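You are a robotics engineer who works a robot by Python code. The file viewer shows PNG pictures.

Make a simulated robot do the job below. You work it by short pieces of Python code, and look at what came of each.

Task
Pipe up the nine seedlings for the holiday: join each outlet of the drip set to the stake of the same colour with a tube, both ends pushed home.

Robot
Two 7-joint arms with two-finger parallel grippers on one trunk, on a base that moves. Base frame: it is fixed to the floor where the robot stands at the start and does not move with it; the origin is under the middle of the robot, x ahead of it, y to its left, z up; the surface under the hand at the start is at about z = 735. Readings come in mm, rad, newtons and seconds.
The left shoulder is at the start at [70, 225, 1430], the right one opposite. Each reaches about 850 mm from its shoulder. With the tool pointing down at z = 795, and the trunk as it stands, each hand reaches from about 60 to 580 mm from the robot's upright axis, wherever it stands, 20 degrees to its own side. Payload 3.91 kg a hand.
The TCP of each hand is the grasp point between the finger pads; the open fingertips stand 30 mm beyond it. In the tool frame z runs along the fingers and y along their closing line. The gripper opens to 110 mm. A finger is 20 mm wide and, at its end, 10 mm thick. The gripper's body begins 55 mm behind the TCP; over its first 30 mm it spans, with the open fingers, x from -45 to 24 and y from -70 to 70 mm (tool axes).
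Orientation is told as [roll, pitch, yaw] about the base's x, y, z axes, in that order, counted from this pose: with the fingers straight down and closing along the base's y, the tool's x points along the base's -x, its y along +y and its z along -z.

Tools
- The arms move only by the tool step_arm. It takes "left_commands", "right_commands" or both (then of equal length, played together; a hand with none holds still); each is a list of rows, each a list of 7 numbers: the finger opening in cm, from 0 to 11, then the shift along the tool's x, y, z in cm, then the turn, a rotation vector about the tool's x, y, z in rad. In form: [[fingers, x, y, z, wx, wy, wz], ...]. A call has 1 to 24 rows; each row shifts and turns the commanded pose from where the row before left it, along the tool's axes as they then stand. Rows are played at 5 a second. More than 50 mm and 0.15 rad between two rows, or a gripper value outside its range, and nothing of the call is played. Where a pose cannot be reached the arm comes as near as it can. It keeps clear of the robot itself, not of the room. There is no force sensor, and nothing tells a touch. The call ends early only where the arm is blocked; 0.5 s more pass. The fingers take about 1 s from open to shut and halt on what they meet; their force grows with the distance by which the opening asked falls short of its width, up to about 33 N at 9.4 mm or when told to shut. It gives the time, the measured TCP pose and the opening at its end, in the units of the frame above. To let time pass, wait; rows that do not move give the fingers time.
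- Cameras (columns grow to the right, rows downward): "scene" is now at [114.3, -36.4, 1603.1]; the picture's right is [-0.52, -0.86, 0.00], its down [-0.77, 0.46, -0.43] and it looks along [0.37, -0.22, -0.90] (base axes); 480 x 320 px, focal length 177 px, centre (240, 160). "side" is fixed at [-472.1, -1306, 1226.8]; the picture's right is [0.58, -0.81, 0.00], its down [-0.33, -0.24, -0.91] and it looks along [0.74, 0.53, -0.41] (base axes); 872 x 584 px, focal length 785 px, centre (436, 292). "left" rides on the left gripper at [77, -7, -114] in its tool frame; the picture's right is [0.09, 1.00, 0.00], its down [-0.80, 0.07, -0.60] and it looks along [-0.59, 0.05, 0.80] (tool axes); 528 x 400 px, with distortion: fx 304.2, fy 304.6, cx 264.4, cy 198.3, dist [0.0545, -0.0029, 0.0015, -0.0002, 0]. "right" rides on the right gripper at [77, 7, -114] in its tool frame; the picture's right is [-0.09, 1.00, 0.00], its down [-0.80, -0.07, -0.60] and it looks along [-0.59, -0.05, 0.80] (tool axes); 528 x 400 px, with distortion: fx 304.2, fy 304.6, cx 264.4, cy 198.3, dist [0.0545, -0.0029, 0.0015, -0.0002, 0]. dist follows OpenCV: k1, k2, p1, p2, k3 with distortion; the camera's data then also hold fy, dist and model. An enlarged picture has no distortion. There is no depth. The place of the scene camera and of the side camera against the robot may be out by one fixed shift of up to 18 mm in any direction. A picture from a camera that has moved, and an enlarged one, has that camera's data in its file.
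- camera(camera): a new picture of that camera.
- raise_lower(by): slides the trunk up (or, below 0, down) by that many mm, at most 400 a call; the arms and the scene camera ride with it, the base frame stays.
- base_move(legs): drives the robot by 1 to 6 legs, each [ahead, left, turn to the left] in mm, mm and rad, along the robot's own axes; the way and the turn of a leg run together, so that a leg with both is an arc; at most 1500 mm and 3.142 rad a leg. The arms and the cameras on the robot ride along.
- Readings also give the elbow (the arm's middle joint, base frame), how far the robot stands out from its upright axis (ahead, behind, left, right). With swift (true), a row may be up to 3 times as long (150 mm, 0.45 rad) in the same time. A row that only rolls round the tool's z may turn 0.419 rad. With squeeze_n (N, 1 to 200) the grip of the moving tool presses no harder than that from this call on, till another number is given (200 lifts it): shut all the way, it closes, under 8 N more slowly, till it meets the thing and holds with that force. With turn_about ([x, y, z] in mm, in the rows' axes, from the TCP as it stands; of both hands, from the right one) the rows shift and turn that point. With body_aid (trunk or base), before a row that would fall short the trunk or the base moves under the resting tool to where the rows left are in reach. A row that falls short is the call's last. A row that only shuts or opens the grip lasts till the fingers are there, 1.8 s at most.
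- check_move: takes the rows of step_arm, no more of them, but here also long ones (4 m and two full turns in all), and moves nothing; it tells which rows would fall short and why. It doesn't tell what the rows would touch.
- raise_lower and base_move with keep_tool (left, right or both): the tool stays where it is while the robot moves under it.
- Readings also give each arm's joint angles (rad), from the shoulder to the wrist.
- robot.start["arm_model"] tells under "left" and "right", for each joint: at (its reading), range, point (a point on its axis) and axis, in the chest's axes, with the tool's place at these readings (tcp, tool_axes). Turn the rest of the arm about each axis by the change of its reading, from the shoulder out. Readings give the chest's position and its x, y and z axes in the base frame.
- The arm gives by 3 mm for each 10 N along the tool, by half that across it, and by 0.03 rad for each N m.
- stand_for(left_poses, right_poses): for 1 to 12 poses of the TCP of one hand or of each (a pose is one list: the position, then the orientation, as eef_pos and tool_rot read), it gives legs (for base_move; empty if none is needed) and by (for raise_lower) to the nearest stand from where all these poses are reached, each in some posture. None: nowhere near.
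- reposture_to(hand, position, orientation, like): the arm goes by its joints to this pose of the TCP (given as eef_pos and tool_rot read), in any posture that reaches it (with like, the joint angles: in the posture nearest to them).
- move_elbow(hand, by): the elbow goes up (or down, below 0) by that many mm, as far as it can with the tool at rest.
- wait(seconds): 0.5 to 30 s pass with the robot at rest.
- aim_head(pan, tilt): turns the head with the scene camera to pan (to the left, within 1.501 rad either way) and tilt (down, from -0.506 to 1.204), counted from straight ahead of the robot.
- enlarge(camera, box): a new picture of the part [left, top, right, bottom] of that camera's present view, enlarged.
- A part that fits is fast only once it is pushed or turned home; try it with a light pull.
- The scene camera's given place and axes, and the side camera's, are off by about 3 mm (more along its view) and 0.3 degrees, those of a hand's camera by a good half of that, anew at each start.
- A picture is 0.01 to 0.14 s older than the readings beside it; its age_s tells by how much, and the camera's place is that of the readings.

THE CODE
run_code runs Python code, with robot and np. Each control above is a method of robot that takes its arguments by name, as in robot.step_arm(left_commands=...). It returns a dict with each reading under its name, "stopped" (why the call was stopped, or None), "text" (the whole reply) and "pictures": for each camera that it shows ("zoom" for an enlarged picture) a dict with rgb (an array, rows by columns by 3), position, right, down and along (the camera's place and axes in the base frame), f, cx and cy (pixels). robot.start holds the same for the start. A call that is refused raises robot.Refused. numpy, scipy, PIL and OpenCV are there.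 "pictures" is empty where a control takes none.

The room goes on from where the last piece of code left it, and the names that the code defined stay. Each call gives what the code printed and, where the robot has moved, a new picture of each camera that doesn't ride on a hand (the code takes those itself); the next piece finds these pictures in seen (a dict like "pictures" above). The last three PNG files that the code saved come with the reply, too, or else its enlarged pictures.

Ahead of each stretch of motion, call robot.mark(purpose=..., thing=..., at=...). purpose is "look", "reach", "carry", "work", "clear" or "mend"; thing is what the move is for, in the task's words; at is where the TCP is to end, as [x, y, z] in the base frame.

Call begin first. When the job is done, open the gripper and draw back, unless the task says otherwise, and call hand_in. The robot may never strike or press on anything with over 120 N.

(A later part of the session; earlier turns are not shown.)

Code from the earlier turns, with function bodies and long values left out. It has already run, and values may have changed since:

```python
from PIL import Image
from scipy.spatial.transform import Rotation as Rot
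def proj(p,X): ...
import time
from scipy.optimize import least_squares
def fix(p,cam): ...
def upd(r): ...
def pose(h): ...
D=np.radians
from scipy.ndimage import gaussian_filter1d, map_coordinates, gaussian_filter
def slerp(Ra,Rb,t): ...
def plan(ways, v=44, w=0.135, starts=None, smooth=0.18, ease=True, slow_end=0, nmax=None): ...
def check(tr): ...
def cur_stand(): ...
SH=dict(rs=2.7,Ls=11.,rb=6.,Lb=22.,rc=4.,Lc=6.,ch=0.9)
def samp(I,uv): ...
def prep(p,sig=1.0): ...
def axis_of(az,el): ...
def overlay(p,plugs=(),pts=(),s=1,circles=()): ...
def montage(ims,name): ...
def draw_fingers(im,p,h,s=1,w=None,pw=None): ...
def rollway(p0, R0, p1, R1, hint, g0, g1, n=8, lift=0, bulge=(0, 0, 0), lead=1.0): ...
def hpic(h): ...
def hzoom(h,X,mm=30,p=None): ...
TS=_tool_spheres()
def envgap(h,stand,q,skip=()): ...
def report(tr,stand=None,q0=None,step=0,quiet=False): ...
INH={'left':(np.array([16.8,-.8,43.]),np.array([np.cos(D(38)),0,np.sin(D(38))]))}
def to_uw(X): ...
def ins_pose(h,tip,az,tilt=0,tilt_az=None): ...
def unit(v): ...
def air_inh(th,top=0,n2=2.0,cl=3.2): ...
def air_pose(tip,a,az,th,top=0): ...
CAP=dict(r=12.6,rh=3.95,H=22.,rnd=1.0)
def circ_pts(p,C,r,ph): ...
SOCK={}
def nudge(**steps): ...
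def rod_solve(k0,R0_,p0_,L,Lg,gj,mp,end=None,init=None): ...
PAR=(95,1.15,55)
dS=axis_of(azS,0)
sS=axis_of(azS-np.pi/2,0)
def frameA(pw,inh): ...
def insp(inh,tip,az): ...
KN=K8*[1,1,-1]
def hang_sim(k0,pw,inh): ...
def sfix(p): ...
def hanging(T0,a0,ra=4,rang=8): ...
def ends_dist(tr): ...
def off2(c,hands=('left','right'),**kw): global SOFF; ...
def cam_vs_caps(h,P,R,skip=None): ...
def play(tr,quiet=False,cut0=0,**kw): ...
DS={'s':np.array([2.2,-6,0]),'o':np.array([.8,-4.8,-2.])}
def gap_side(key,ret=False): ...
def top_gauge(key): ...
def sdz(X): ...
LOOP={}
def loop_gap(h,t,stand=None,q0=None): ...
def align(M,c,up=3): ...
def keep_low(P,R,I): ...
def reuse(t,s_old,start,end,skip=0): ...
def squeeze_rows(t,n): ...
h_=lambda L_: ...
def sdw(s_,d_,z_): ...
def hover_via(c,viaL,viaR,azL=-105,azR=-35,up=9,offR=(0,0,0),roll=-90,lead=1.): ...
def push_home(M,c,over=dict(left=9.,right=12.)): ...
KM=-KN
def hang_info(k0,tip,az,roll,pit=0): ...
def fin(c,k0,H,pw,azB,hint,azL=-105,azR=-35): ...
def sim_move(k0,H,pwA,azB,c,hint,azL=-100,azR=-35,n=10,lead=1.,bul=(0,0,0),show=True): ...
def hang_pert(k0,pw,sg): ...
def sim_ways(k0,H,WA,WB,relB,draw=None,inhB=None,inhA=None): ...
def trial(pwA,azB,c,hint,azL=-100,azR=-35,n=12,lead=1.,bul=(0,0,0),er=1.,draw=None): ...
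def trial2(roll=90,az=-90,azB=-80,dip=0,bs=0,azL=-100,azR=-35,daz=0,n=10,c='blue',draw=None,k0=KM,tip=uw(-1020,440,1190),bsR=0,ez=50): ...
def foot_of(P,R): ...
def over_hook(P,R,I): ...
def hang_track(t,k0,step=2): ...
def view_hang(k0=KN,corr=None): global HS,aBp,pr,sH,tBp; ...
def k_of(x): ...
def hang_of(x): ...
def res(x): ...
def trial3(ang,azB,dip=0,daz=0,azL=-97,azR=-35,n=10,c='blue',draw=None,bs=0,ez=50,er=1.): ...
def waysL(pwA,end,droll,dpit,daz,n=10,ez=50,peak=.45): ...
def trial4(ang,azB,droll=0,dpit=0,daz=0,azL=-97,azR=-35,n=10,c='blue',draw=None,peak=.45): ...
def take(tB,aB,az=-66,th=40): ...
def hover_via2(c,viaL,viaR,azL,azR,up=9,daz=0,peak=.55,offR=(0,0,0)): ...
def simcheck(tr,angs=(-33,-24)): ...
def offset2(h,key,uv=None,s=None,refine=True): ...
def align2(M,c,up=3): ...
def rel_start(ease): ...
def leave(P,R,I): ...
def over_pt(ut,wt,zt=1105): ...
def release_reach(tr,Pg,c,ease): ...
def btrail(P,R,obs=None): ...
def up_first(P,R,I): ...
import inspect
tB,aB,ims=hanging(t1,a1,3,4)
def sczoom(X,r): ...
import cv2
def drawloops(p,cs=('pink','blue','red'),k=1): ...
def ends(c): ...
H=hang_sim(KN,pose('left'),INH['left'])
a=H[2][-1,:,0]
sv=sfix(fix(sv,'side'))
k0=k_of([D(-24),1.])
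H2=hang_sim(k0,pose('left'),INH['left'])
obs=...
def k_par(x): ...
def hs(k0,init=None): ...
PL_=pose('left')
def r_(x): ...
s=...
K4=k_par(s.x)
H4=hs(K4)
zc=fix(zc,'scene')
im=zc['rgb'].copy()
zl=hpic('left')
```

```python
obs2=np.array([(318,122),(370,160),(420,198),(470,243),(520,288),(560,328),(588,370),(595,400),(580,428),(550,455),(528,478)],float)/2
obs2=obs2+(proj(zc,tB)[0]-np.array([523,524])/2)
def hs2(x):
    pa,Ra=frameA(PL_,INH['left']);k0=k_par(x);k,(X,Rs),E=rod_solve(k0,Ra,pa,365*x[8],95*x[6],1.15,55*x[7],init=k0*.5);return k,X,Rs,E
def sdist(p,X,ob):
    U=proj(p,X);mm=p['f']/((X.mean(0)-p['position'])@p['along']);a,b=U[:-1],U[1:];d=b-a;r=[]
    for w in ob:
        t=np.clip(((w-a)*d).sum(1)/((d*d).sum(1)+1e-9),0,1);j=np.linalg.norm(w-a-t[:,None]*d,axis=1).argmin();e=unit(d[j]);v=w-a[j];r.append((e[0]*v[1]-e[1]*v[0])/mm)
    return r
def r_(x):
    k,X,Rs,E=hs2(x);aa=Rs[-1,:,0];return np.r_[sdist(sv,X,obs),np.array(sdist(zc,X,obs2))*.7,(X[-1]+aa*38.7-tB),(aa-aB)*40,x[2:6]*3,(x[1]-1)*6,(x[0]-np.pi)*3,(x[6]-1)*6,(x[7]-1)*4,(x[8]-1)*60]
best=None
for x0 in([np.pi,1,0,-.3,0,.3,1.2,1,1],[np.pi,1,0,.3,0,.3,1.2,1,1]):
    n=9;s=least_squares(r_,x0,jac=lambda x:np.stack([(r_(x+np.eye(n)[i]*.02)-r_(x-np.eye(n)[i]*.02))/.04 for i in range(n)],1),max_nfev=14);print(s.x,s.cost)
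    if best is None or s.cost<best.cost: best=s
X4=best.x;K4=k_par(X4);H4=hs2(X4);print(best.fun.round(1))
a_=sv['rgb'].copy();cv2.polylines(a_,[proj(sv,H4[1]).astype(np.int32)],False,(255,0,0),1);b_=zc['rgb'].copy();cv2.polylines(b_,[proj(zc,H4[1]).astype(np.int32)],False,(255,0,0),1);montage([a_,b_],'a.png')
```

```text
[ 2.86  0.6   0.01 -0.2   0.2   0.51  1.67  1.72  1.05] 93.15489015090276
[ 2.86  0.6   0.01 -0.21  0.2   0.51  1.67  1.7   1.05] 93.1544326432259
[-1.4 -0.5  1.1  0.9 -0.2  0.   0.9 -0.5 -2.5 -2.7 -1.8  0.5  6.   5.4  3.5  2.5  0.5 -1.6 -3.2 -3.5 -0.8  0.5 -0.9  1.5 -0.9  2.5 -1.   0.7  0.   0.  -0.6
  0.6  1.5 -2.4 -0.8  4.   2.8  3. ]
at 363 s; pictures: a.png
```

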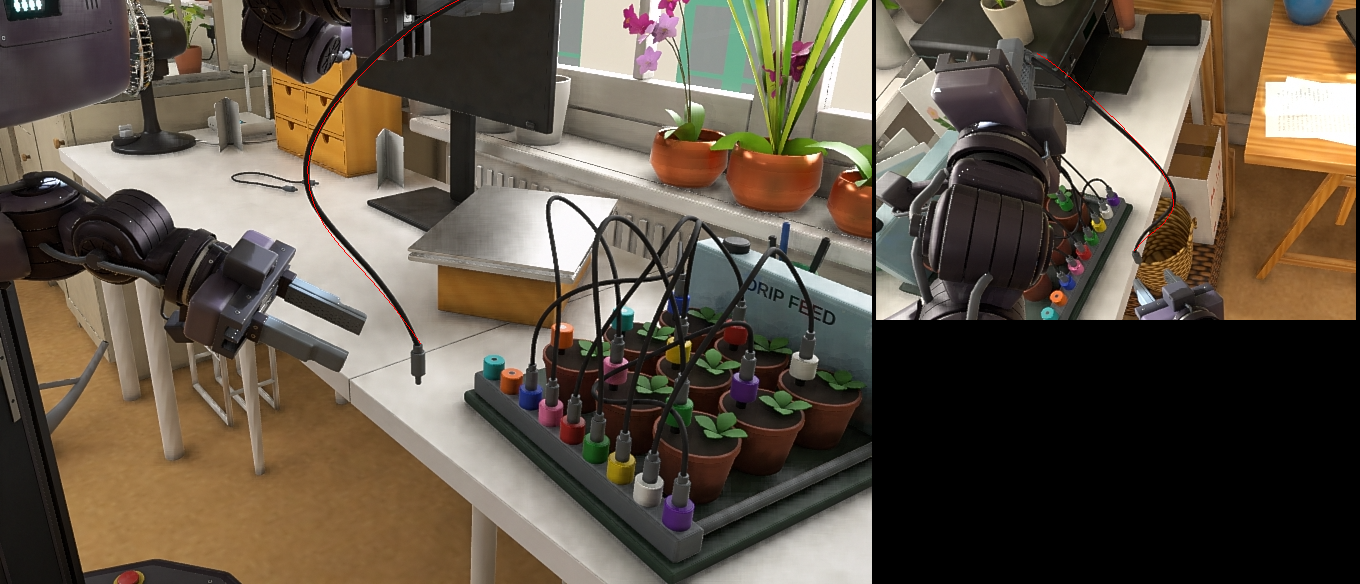

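```python
def solve2(x,k0,Ra,pa,end,init): return rod_solve(k0,Ra,pa,365*x[8],95*x[6],1.15,55*x[7],end=end,init=init)
def ways_via(c,viaL,viaR,azL,azR,startR,inhR,up=9,offR=(0,0,0),roll=-90,lead=1.,daz=0,peak=.55,startL=None):
    old=INH['right'];INH['right']=inhR
    Pl,Rl=ins_pose('left',SOCK['s',c]+DS['s']+[0,0,up],D(azL));Pr,Rr=ins_pose('right',SOCK['o',c]+DS['o']+[0,0,up]+offR,D(azR));INH['right']=old;W={}
    startL=startL or pose('left')
    Rs=[w[1] for w in rollway(*startL,Pl,Rl,D(roll),0,0,n=len(viaL),lead=lead)];W['left']=[(sdw(*v)+DS['s']-R@INH['left'][0],R,0) for v,R in zip(viaL,Rs)]+[(Pl,Rl,0)]
    Rs=[w[1] for w in rollway(*startR,Pr,Rr,0,0,0,n=len(viaR),lead=1.5)];W['right']=[(sdw(*v)+DS['o']-R@inhR[0],R,0) for v,R in zip(viaR,Rs)]+[(Pr,Rr,0)]
    return plan(W,v=40,slow_end=1.5,smooth=.3,starts={'left':tuple(startL)+(0,),'right':tuple(startR)+(0,)})
def sim2(x,H,tr,inhR,extra=(),draw=None,step=2):
    k0=k_par(x);k=H[0];RB=tr['right'][0][1];aH=H[2][-1,:,0];Rc=Rot.from_rotvec(np.cross(aH,RB@inhR[1])).as_matrix();relB=RB.T@Rc@H[2][-1]
    idx=sorted(set(list(range(0,len(tr['left']),step))+[len(tr['left'])-1]));WA=[tr['left'][i] for i in idx]+[e[0] for e in extra];WB=[tr['right'][i] for i in idx]+[e[1] for e in extra];Xs=[];out=[]
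    for a_,b_ in zip(WA,WB):
        pa,Ra=frameA(a_[:2],INH['left']);k,(X,Rs),E=solve2(x,k0,Ra,pa,(frameA(b_[:2],inhR)[0],b_[1]@relB),k);Xs.append(X);Xd=np.concatenate([X[2:-2],(X[2:-3]+X[3:-2])/2])
        g=tuple(int((np.linalg.norm((P+TS[:,:3]@R.T)[:,None]-Xd[None],axis=2)-TS[:,3:]).min()) for P,R,_ in(a_,b_));out.append(g)
    if draw:
        ims=[];o=SOCK['o','orange']
        sel=sorted(set(list(range(0,len(Xs),max(1,len(Xs)//5)))+[len(Xs)-1]))
        for i in sel:
            X,a_,b_=Xs[i],WA[i],WB[i];col=[]
            for f in(lambda v:((v-o)@sS*.5+150,150-(v-o)@dS*.5),lambda v:((v-o)@sS*.5+150,(1300-v[2])*.5),lambda v:((v-o)@dS*.5+130,(1300-v[2])*.5)):
                im=np.full((290,260,3),255,np.uint8);I_=lambda v:tuple(int(t) for t in f(v))
                for (P,R,_),cl in((a_,(0,0,255)),(b_,(0,150,0))):
                    for s_ in TS: cv2.circle(im,I_(P+R@s_[:3]),int(s_[3]*.5),cl,1)
                for L_ in LOOP.values(): cv2.polylines(im,[np.array([I_(v) for v in L_[::4]])],False,(150,150,150),1)
                for v in SOCK.values(): cv2.circle(im,I_(v),3,(0,0,0),-1)
                cv2.polylines(im,[np.array([I_(v) for v in X])],False,(255,0,0),2);col.append(im)
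            ims.append(np.concatenate(col,0))
        montage(ims,draw)
    return out,Xs
inhR=air_inh(40)
viaL=[(-110,-50,1140),(-170,-15,1050),(-225,25,950),(-225,50,885),(-190,56,862)]
viaR=[(-115,-140,858),(-135,-115,845),(-155,-90,830),(-168,-70,818),(-174,-57,813)]
for azB in(-40,-60,-80,-100):
    PB,RB,_=air_pose(tB,aB,D(azB),40);tr=ways_via('orange',viaL,viaR,-105,-35,(PB,RB),inhR,offR=-dS*55+[0,0,8])
    ex=[(tr['left'][-1],insp(inhR,SOCK['o','orange']+DS['o']-[0,0,0],D(-35))+(0,))]
    g,Xs=sim2(X4,H4,tr,inhR,ex,draw='a.png' if azB==-80 else None);print(azB,len(tr['left']),g,'\n   ',[tuple(sdz(x).astype(int).tolist()) for x in Xs[-1][::4]])
```

```text
-40 17 [(27, -6), (27, -12), (27, -19), (28, -15), (28, -13), (29, -12), (28, -5), (28, 1), (28, 4), (28, -8)] 
    [(-158, 61, 888), (-156, 41, 948), (-156, -1, 995), (-160, -60, 995), (-166, -69, 936), (-169, -34, 883), (-171, 3, 831)]
-60 17 [(27, -5), (27, -9), (27, -10), (28, -7), (29, -10), (29, -7), (29, 2), (28, 6), (28, 7), (28, -13)] 
    [(-158, 61, 888), (-154, 41, 948), (-147, 0, 995), (-141, -60, 994), (-146, -67, 934), (-158, -33, 882), (-171, 3, 831)]
-80 17 [(27, 6), (27, 0), (28, -8), (28, -13), (29, -10), (29, -1), (29, 7), (28, 13), (28, 14), (28, -4)] 
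    [(-158, 61, 888), (-152, 42, 948), (-139, 2, 995), (-124, -56, 992), (-128, -62, 932), (-148, -29, 881), (-171, 3, 831)]
-100 17 [(27, 17), (27, 10), (28, 0), (28, -2), (29, -1), (30, 7), (29, 16), (29, 17), (29, 17), (29, 0)] 
    [(-158, 61, 888), (-151, 43, 948), (-133, 4, 995), (-108, -49, 990), (-112, -52, 930), (-139, -22, 881), (-171, 3, 831)]
at 363 s; pictures: a.png
```

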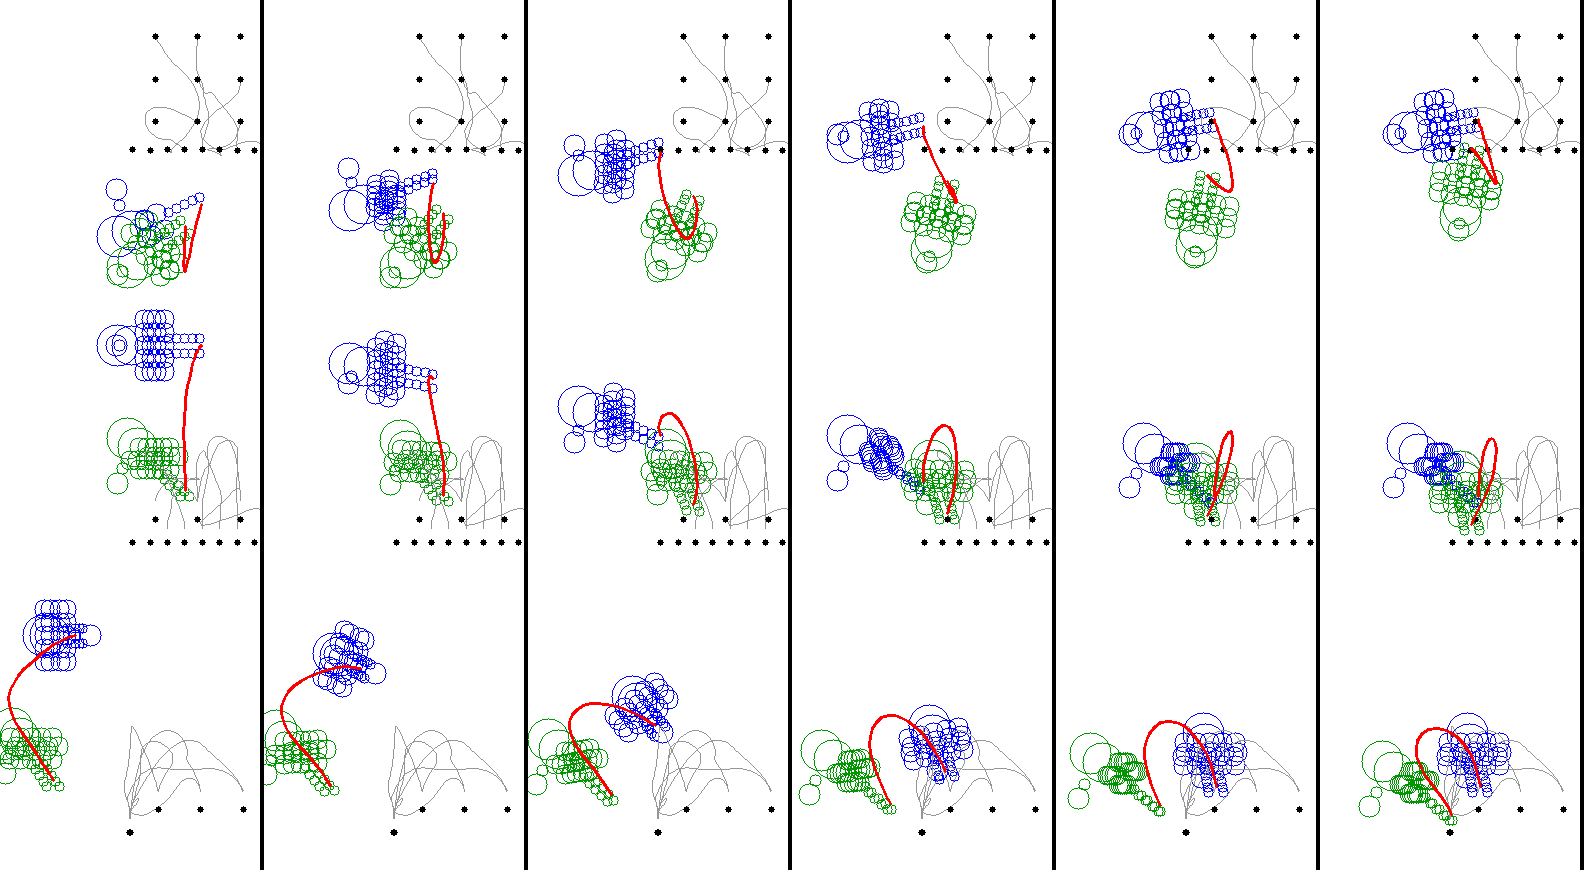

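```python
ims=take(tB,aB,-92);montage(ims,'a.png')
```

```text
approach [-17.97  12.55  59.45]
Traceback (most recent call last):
  File "code235", line 1, in <module>
    ims=take(tB,aB,-92);montage(ims,'a.png')
  File "code199", line 6, in take
    tr=plan({'right':W},v=24 if far else 20,w=.12 if far else .1,slow_end=1 if far else 0);c=check(tr);assert c=='every row is in reach',c
                                                                                                              ^^^^^^^^^^^^^^^^^^^^^^^^^^
AssertionError: right hand would fall short: row 6, 7 (row 6: the arm would meet the robot's body; short by 12.0 mm and 0.035 rad; another posture of the arm reaches the last pose; with body_aid the robot looks for a place from which the rows are in reach)
at 363 s; pictures: scene, side
```

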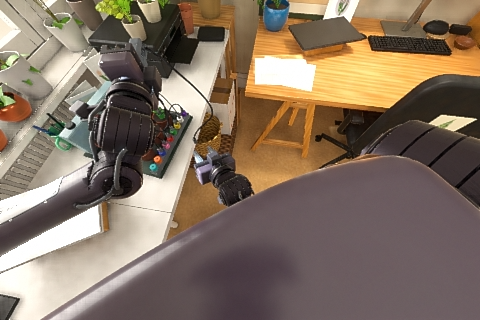

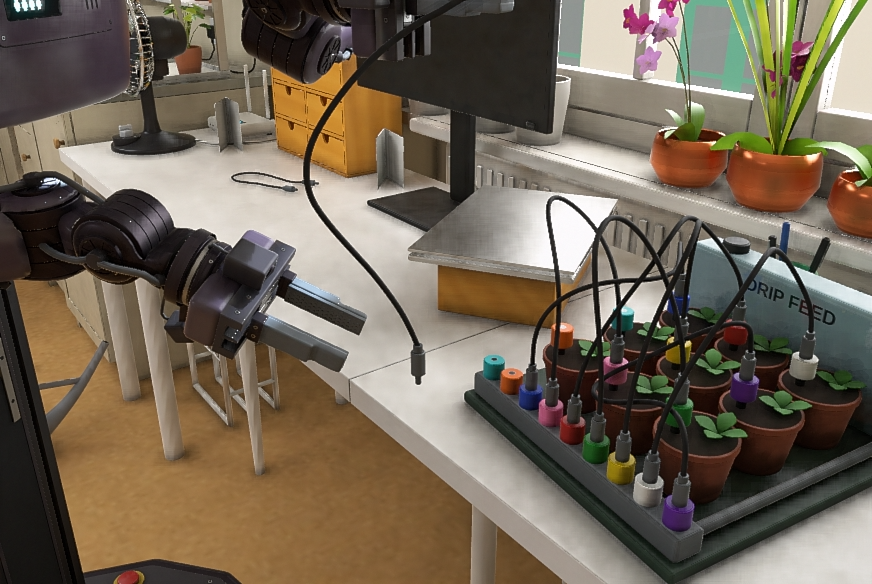

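```python
for az in(-88,-85,-82,-79,-75):
    P0,R0_=pose('right');P,R,d=air_pose(tB,aB,D(az),40)
    W=[(P-d*30,slerp(R0_,R,.8),40),(P,R,36)];tr=plan({'right':W},v=20,w=.1);c=check(tr);print(az,c[:120]);q=report(tr)
    tr2=ways_via('orange',viaL,viaR,-105,-35,(P,R),inhR,offR=-dS*55+[0,0,8]);q2=report(tr2,q0={'left':q['left'],'right':q['right']})
```

```text
-88 right hand would fall short: row 7 (row 7: the arm would meet the robot's body; short by 4.0 mm and 0.017 rad; another p
right 7 rows; end q [-0.14 -0.23 -0.74  1.85  1.33 -0.57 -0.5 ] err 0.0 margin 0.13@7 cam 141@7 env 173 pots@7
  arm gap 29@7 end 29
left 16 rows; end q [ 0.69  0.87 -1.06  1.7  -0.49 -0.35  1.14] err 0.1 margin 0.20@5 cam 117@3 env 67 laptop@12
right 16 rows; end q [-0.16 -0.1  -0.43  1.78 -0.04 -0.82 -0.2 ] err 0.0 margin 0.17@1 cam 121@8 env 123 pots@16
  arm gap 25@0 end 53
-85 every row is in reach
right 7 rows; end q [-0.14 -0.19 -0.74  1.88  1.3  -0.61 -0.5 ] err 0.0 margin 0.17@7 cam 139@7 env 177 pots@7
  arm gap 38@7 end 38
left 16 rows; end q [ 0.69  0.87 -1.06  1.7  -0.49 -0.35  1.14] err 0.1 margin 0.20@5 cam 117@3 env 67 laptop@12
right 16 rows; end q [-0.15 -0.09 -0.44  1.78 -0.04 -0.82 -0.18] err 0.0 margin 0.21@1 cam 120@8 env 123 pots@16
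  arm gap 34@0 end 53
-82 every row is in reach
right 6 rows; end q [-0.15 -0.14 -0.75  1.91  1.26 -0.66 -0.49] err 0.0 margin 0.21@6 cam 137@6 env 182 pots@6
  arm gap 48@6 end 48
left 16 rows; end q [ 0.69  0.87 -1.06  1.7  -0.49 -0.35  1.14] err 0.1 margin 0.20@5 cam 117@3 env 67 laptop@12
right 16 rows; end q [-0.15 -0.07 -0.45  1.78 -0.04 -0.82 -0.16] err 0.0 margin 0.25@1 cam 120@7 env 123 pots@16
  arm gap 43@0 end 53
-79 every row is in reach
right 6 rows; end q [-0.15 -0.09 -0.75  1.94  1.21 -0.7  -0.48] err 0.0 margin 0.25@6 cam 134@6 env 186 pots@6
  arm gap 54@6 end 54
left 16 rows; end q [ 0.69  0.87 -1.06  1.7  -0.49 -0.35  1.14] err 0.1 margin 0.20@5 cam 117@3 env 67 laptop@12
right 16 rows; end q [-0.14 -0.06 -0.46  1.78 -0.04 -0.82 -0.14] err 0.0 margin 0.29@1 cam 119@7 env 123 pots@16
  arm gap 49@0 end 53
-75 every row is in reach
right 6 rows; end q [-0.16 -0.03 -0.75  1.98  1.14 -0.76 -0.44] err 0.0 margin 0.32@6 cam 130@6 env 191 pots@6
  arm gap 62@6 end 62
left 16 rows; end q [ 0.69  0.87 -1.06  1.7  -0.49 -0.35  1.14] err 0.1 margin 0.20@5 cam 117@3 env 67 laptop@12
right 16 rows; end q [-0.13 -0.03 -0.47  1.78 -0.04 -0.82 -0.11] err 0.1 margin 0.37@16 cam 118@6 env 123 pots@16
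  arm gap 53@16 end 53
at 363 s; pictures: scene, side
```

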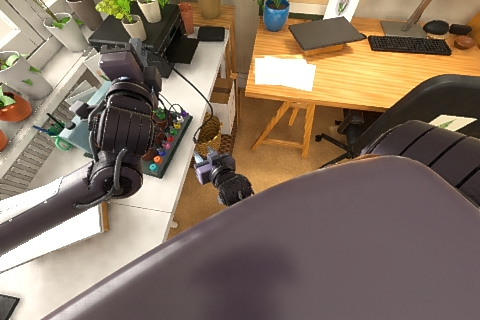

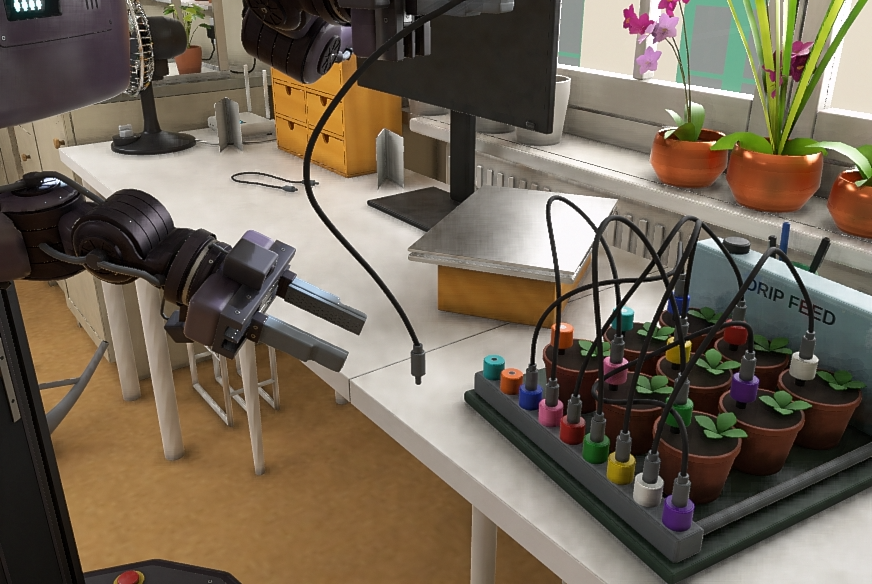

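```python
t2,a2,ims=hanging(tB,aB,3,4);print(np.linalg.norm(t2-tB));tB,aB=t2,a2
ims=take(tB,aB,-82);montage(ims,'a.png')
```

```text
B [-897.83  305.73  860.24] [-0.  0. -1.] miss [0.6  0.1  0.91] (((0.96, 0.04, 0.99), (1.0, 0.07, 1.0)), (None, 0.04, 0.99), (None, 0.07, 1.0), 72)
0.0010113693416828908
approach [-18.22   9.54  58.29]
right 6 rows; end q [-0.15 -0.14 -0.75  1.91  1.26 -0.66 -0.49] err 0.0 margin 0.21@6 cam 137@6 env 182 pots@6
  arm gap 48@6 end 48
right 8 rows; err [-2.05 -1.52  4.25] w 10.9 q [-0.13 -0.13 -0.77  1.92  1.29 -0.67 -0.5 ]
in hand [18.19  0.44 39.48] vs [19.29  0.   40.4 ] (0.92, 0.06, 1.0)
at 366 s; pictures: scene, side, a.png
```

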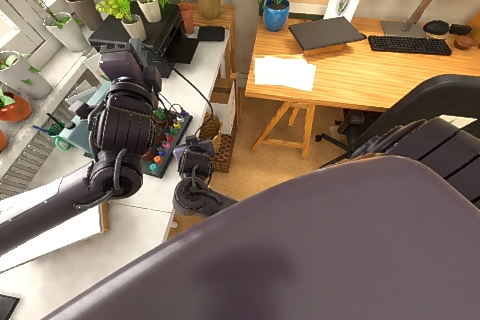

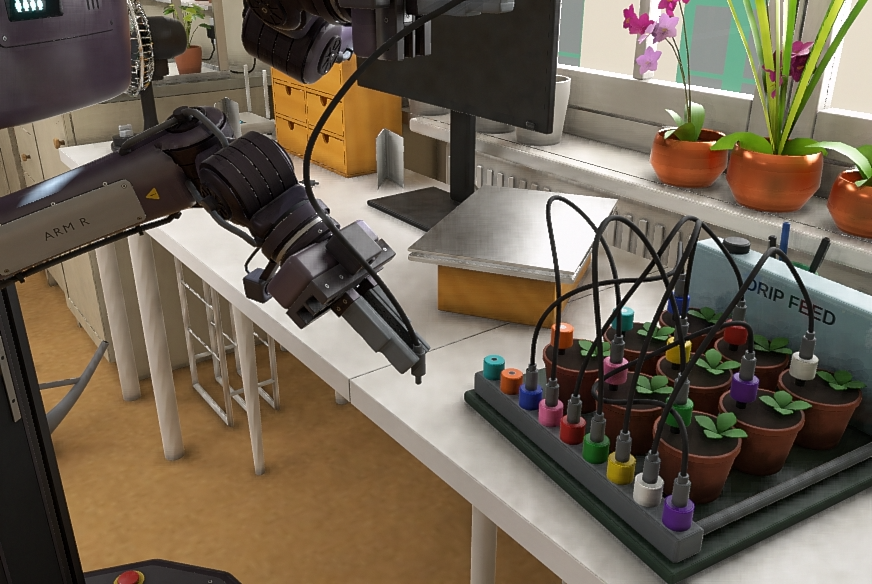

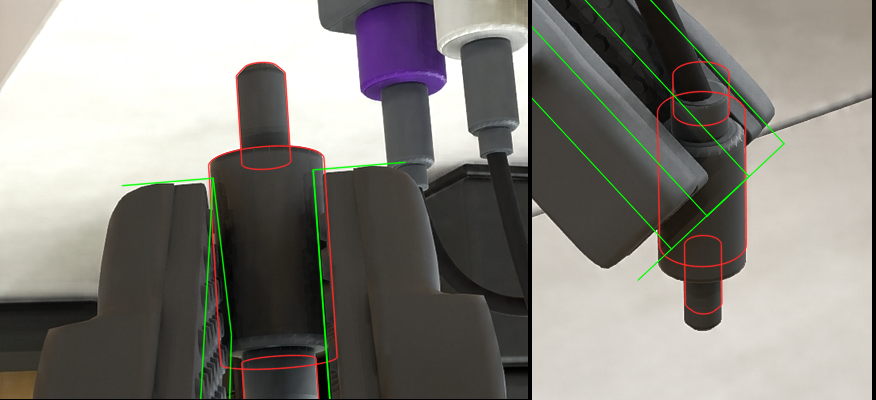

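```python
upd(robot.wait(seconds=.5)) if False else None
hpic('right');print(pose('right')[0],sdz(pose('right')[0]+pose('right')[1]@INH['right'][0]))
viaL=[(-110,-50,1140),(-180,-15,1050),(-232,25,950),(-225,50,882),(-188,56,858)]
viaR=[(-115,-140,858),(-135,-115,845),(-155,-90,830),(-168,-70,818),(-174,-57,813)]
for azL in(-105,-110,-115):
    tr=ways_via('orange',viaL,viaR,azL,-35,pose('right'),INH['right'],offR=-dS*55+[0,0,8]);q=report(tr);print(check(tr)[:200],loop_gap('left',tr['left']),loop_gap('right',tr['right']),max(ends_dist(tr)))
    Pl,Rl=tr['left'][-1][:2];print(cam_vs_caps('left',Pl-[0,0,19.6],Rl),envgap('left',cur_stand(),q['left']))
print([tuple(sdz(a[0]+a[1]@INH['left'][0]-DS['s']).astype(int).tolist()) for a in tr['left']])
```

```text
[   5.8  -930.33  903.78] [-104. -152.  864.]
left 16 rows; end q [ 0.72  0.87 -1.09  1.7  -0.47 -0.34  1.15] err 0.0 margin 0.18@5 cam 117@3 env 64 laptop@12
right 16 rows; end q [-0.14 -0.05 -0.46  1.77 -0.04 -0.81 -0.13] err 0.0 margin 0.23@1 cam 119@7 env 122 pots@16
  arm gap 45@0 end 53
every row is in reach {'green': (122, 5, 123), 'purple': (83, 16, 83), 'pink': (15, 16, 15), 'yellow': (95, 16, 95), 'blue': (41, 16, 41), 'red': (83, 16, 83)} {'green': (113, 16, 113), 'purple': (101, 16, 101), 'pink': (60, 16, 60), 'yellow': (150, 11, 150), 'blue': (42, 16, 42), 'red': (87, 16, 87)} 290
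(121.2, ('o', 'teal')) (69.35423874442233, 'pots')
left 16 rows; end q [ 0.75  0.88 -1.1   1.66 -0.51 -0.24  1.11] err 0.0 margin 0.18@5 cam 118@3 env 59 laptop@12
right 16 rows; end q [-0.14 -0.05 -0.46  1.77 -0.04 -0.81 -0.13] err 0.0 margin 0.23@1 cam 119@7 env 122 pots@16
  arm gap 45@0 end 59
every row is in reach {'green': (122, 5, 125), 'purple': (84, 16, 84), 'pink': (14, 16, 14), 'yellow': (94, 16, 94), 'blue': (42, 16, 42), 'red': (84, 16, 84)} {'green': (113, 16, 113), 'purple': (101, 16, 101), 'pink': (60, 16, 60), 'yellow': (150, 11, 150), 'blue': (42, 16, 42), 'red': (87, 16, 87)} 290
(125.7, ('o', 'teal')) (70.02657943275707, 'laptop')
left 16 rows; end q [ 0.78  0.88 -1.11  1.61 -0.56 -0.14  1.05] err 0.0 margin 0.18@5 cam 119@3 env 56 laptop@13
right 16 rows; end q [-0.14 -0.05 -0.46  1.77 -0.04 -0.81 -0.13] err 0.0 margin 0.23@1 cam 119@7 env 122 pots@16
  arm gap 45@0 end 66
every row is in reach {'green': (122, 5, 126), 'purple': (84, 16, 84), 'pink': (14, 16, 14), 'yellow': (93, 16, 93), 'blue': (44, 16, 44), 'red': (85, 16, 85)} {'green': (113, 16, 113), 'purple': (101, 16, 101), 'pink': (60, 16, 60), 'yellow': (150, 11, 150), 'blue': (42, 16, 42), 'red': (87, 16, 87)} 290
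(130.4, ('o', 'teal')) (61.415727230741254, 'laptop')
[(-71, -74, 1190), (-78, -69, 1180), (-94, -60, 1160), (-112, -49, 1137), (-134, -37, 1108), (-157, -26, 1079), (-178, -14, 1048), (-197, -1, 1016), (-214, 12, 983), (-226, 25, 950), (-228, 36, 921), (-225, 45, 896), (-216, 51, 879), (-203, 54, 867), (-189, 55, 860), (-173, 56, 853), (-164, 57, 850)]
at 366 s; pictures: scene, side
```

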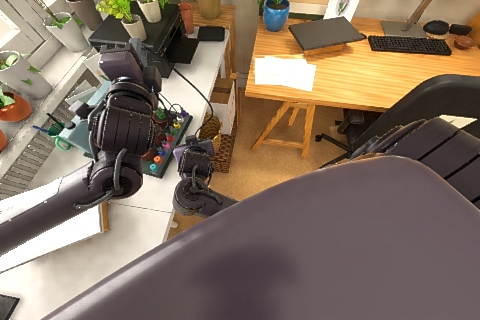

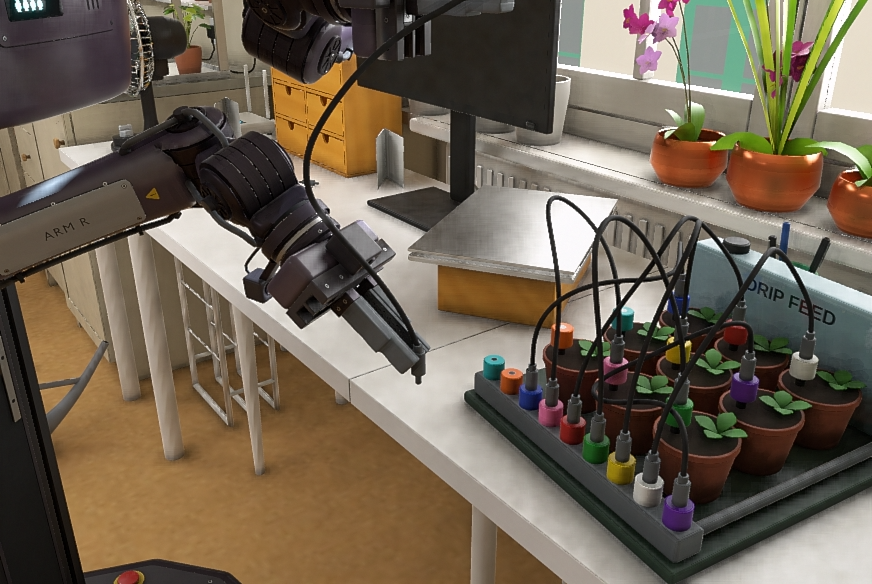

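```python
tr=ways_via('orange',viaL,viaR,-105,-35,pose('right'),INH['right'],offR=-dS*55+[0,0,8]);assert check(tr)=='every row is in reach'
robot.mark(purpose='carry',thing='tube to the orange stake',at=[float(v) for v in tr['left'][-1][0]])
play(tr);time.sleep(.5)
M=off2('orange',('left',))
```

```text
left 16 rows; err [0.24 2.   0.59] w 11.1 q [ 0.72  0.89 -1.1   1.72 -0.46 -0.34  1.16]
right 16 rows; err [-2.43 -0.93  1.09] w 10.9 q [-0.14 -0.05 -0.46  1.78 -0.04 -0.81 -0.14]
left ('s', 'orange') to mouth [ 1.96  7.11 -8.34] miss 0.16 lean [-0.55 -1.49] inh [14.74  0.22 43.78] th 42.4 
   mouth-SOCK [2.31 0.24 1.2 ] side moved [ 0.06 -0.06  0.05] soff [ 3.21  2.13 -3.96] (None, 0.08, 0.95) (0.97, 0.08, 0.98) (0.99, 0.04, -0.07) (None, 0.05, -0.19)
at 369 s; pictures: scene, side, a.png
```

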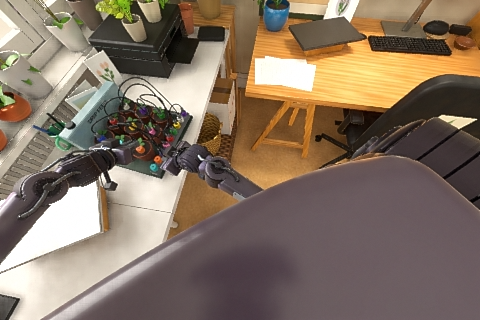

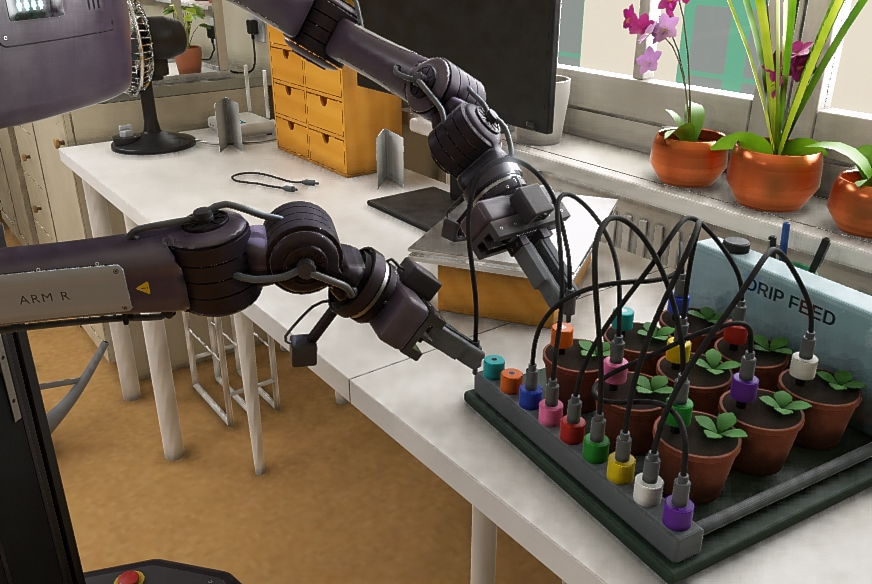

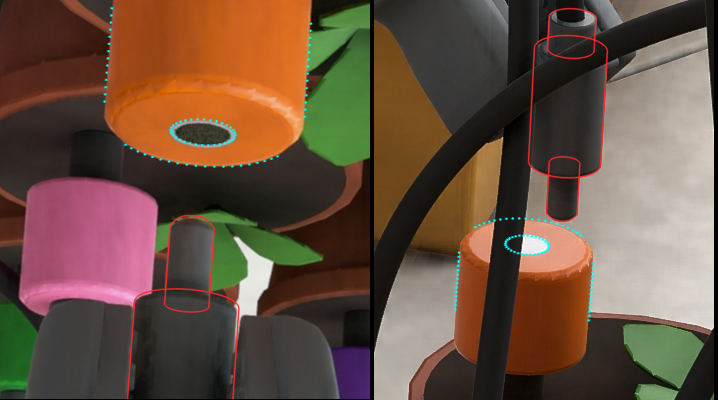

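```python
M=align(M,'orange')
```

```text
left ('s', 'orange') to mouth [ 0.21  0.23 -3.64] miss 0.10 lean [0.15 0.09] inh [14.49  0.19 43.59] th 42.1 
   mouth-SOCK [ 2.63 -1.62  0.34] side moved [ 0.07 -0.08  0.07] soff [ 2.52  3.97 -3.15] (None, 0.1, 1.0) (0.85, 0.07, 0.79) (0.97, 0.04, -0.09) (None, 0.05, -0.18)
at 371 s; pictures: scene, side, a.png
```

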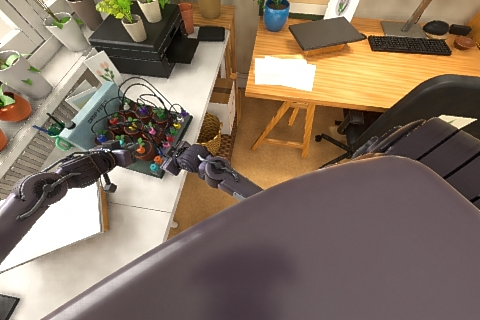

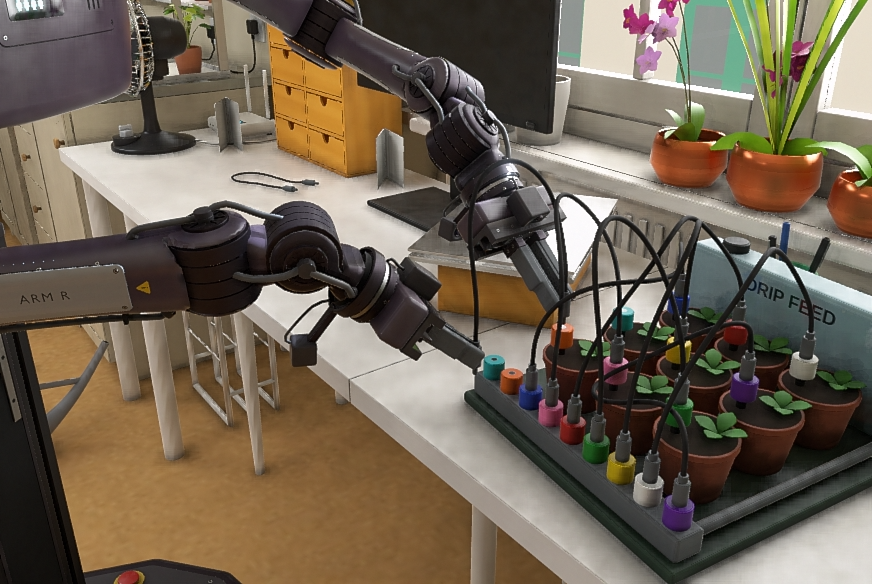

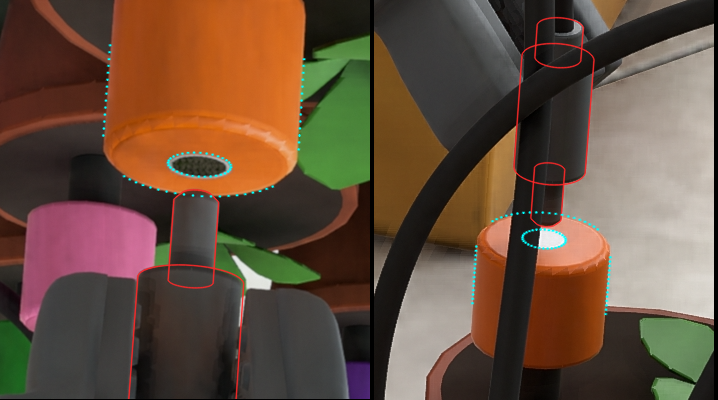

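```python
push_home(M,'orange',over=dict(left=10.,right=12.))
```

```text
left gauge -0.45 56 11.2
{'left': array([ -0.57,  -0.94, -12.03])}
at 373 s; pictures: scene, side, a.png
```

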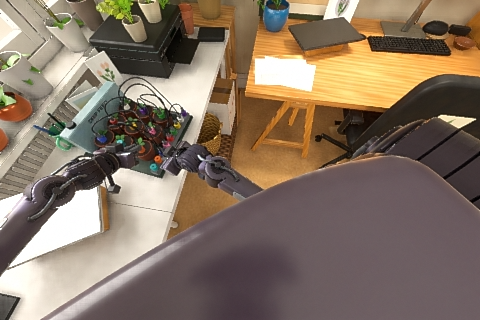

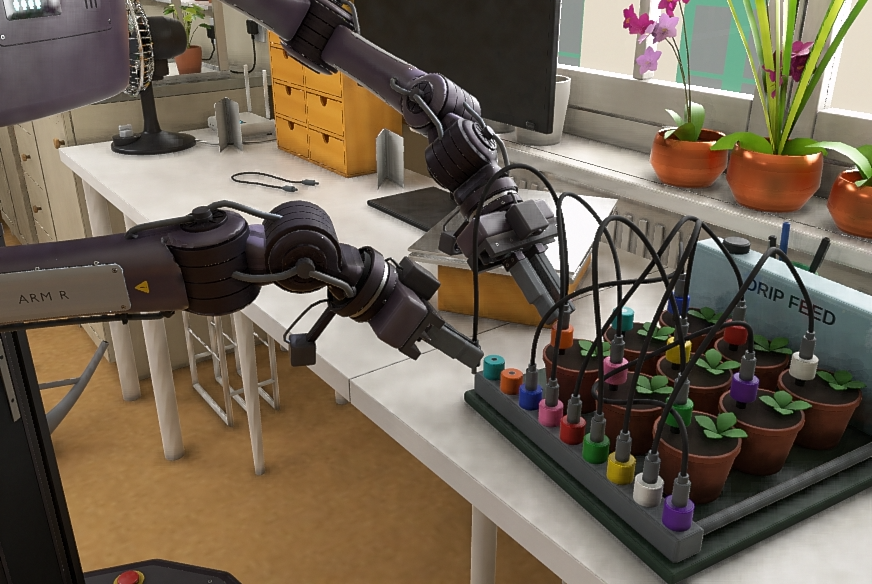

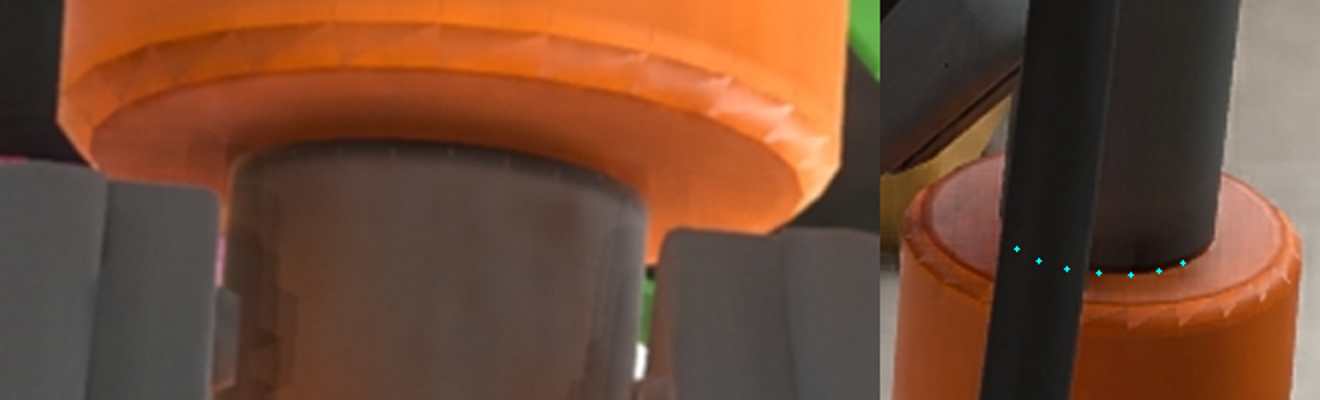

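```python
def seat_fit(h,k=3):
    hp=hpic(h);P,R=pose(h);tip=P+R@INH[h][0];z=hzoom(h,tip+[0,0,11],10,p=hp);C=tip+[0,0,10.6];v=z['position']-C;az=np.arctan2(v[1],v[0]);I=prep(z);GY,GX=np.gradient(gaussian_filter(I,(1,1,0)),axis=(0,1))
    def sc(Cc,r,ph):
        uv,N=circ_pts(z,Cc,r,az+ph);return np.linalg.norm(samp(I,uv+N*1.2)-samp(I,uv-N*1.2),axis=1).mean()
    e1=unit(np.cross(v,[0,0,1.]));ph=np.linspace(-1.3,1.3,41);rt=CAP['r']-1.5
    gs=np.arange(-3,3,.05);ys=np.arange(-1,1.01,.1)
    S1=np.array([[sc(C+[0,0,g]+e1*y,rt,ph)+sc(C+[0,0,g-1.5]+e1*y,CAP['r'],ph) for y in ys] for g in gs]);i,j=np.unravel_index(S1.argmax(),S1.shape);C1=C+[0,0,gs[i]]+e1*ys[j]
    ph2=np.linspace(-.8,.8,25);S2=np.array([sc(C1+[0,0,g],SH['rb']-SH['ch'],ph2) for g in gs]);g=gs[S2.argmax()]
    im=cv2.resize(z['rgb'],None,fx=k,fy=k,interpolation=cv2.INTER_CUBIC)
    for Cc,r,col,p_ in((C1,rt,(0,255,255),ph[::2]),(C1-[0,0,1.5],CAP['r'],(0,255,255),ph[::2]),(C1,SH['rb']-SH['ch'],(0,255,0),ph[::4]),(C1+[0,0,SH['ch']],SH['rb'],(255,255,0),ph[::4])):
        for u in circ_pts(z,Cc,r,az+p_)[0]*k: cv2.circle(im,(int(u[0]),int(u[1])),2,col,-1)
    u=(proj(z,C1)[0]*k).astype(int);print('cap shift',gs[i],ys[j],'rim gap',round(g,2),'view el %.1f'%np.degrees(np.arcsin(unit(v)[2])))
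    return np.pad(im,((400,400),(600,600),(0,0)))[u[1]+130:u[1]+530,u[0]+150:u[0]+1050]
print(CAP);Image.fromarray(seat_fit('left')).save('a.png')
```

```text
{'r': 11.95, 'rh': 3.95, 'H': 22.0, 'rnd': 1.0}
cap shift -0.8500000000000076 0.49999999999999956 rim gap 0.65 view el 15.6
at 373 s; pictures: a.png
```

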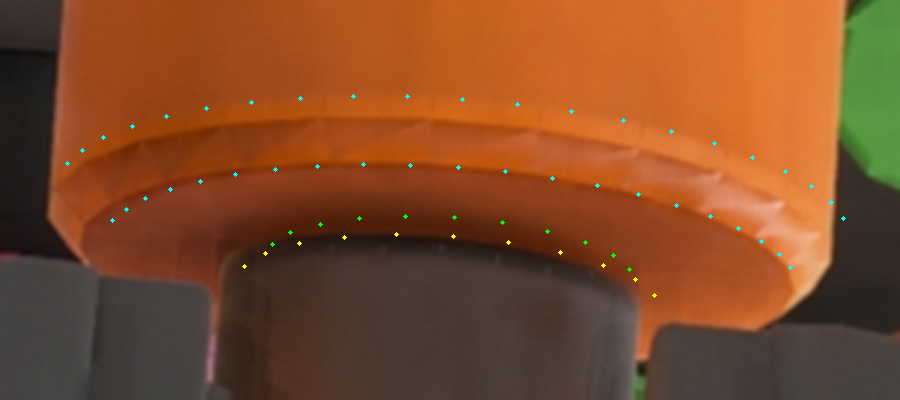

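```python
src=inspect.getsource(seat_fit).replace("rt=CAP['r']-1.5","rt=CAP['r']-1.0").replace("g-1.5","g-1.0").replace("C1-[0,0,1.5]","C1-[0,0,1.0]");exec(src)
robot.mark(purpose='work',thing='push the tube end home (orange)',at=[float(v) for v in pose('left')[0]])
im0=seat_fit('left');p0=pose('left')[0].copy()
nudge(left=[([0,0,-1.5],0),([0,0,-1.5],0)]);time.sleep(.4)
im1=seat_fit('left');print(pose('left')[0]-p0,gap_side(('s','orange'))[:2]);Image.fromarray(np.concatenate([im0,im1],0)).save('a.png')
```

```text
cap shift -0.7000000000000082 0.19999999999999973 rim gap 0.45 view el 15.6
cap shift -0.750000000000008 0.09999999999999964 rim gap 0.45 view el 15.1
[-0.66 -0.11  0.65] (np.float64(-0.44999999999999907), 58)
at 373 s; pictures: scene, side, a.png
```

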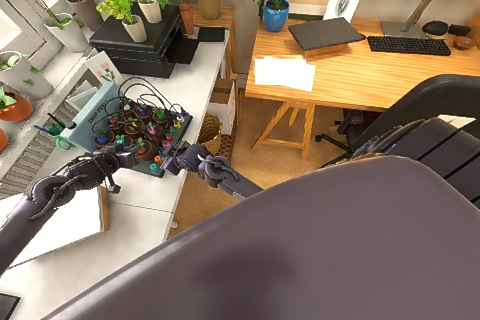

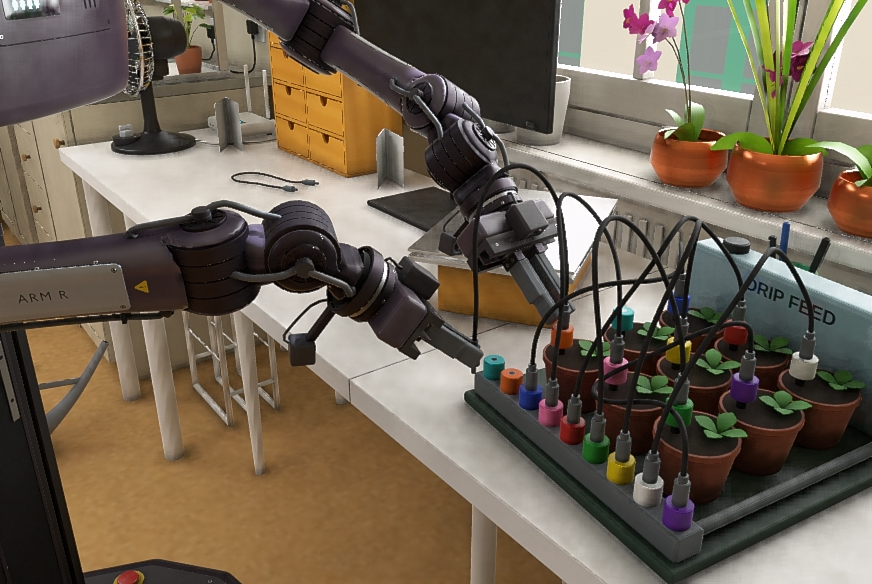

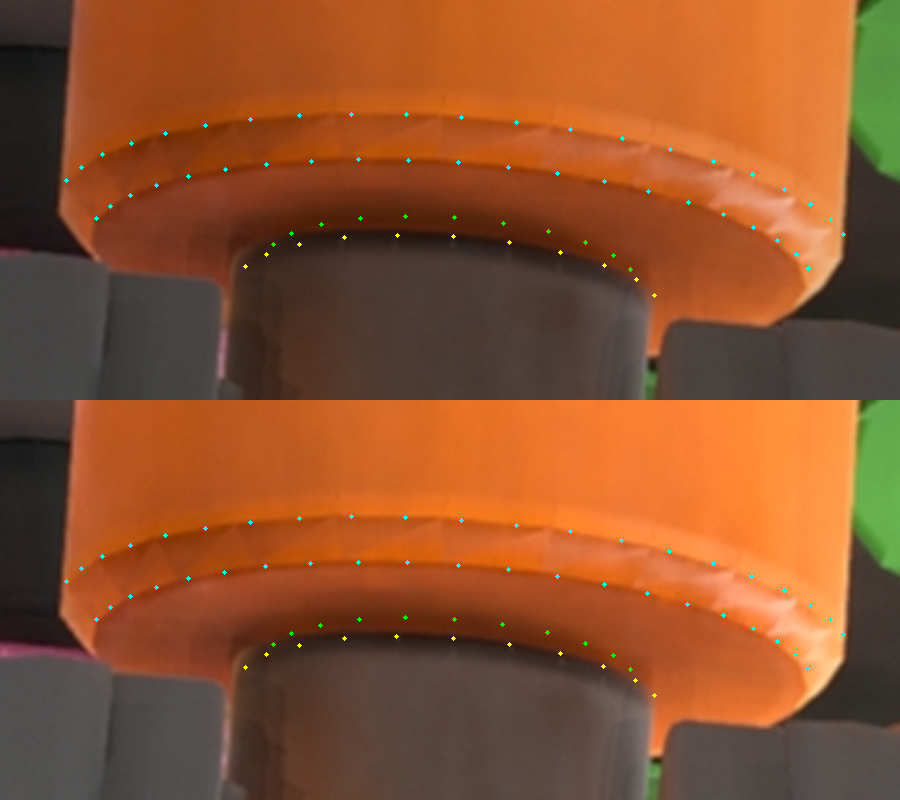

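```python
Image.fromarray(np.concatenate([top_gauge(('s','orange')),top_gauge(('s','pink')),top_gauge(('o','blue'))],1)).save('a.png')
P,R=pose('left');a=R@INH['left'][1];print('axis by hand',np.degrees(a[:2]),'tip',P+R@INH['left'][0]-M['left']['X'],'hand dir',axis_of(D(-105),0))
z=hzoom('left',P+R@INH['left'][0]+[0,0,18],20);Image.fromarray(draw_fingers(overlay(z,[(P+R@INH['left'][0],a)],s=2),z,'left') if False else overlay(z,[(P+R@INH['left'][0],a)],s=2)).save('b.png')
```

```text
axis by hand [-0.13 -1.35] tip [ -1.45  -2.05 -10.79] hand dir [-0.26 -0.97  0.  ]
at 373 s; pictures: a.png, b.png
```

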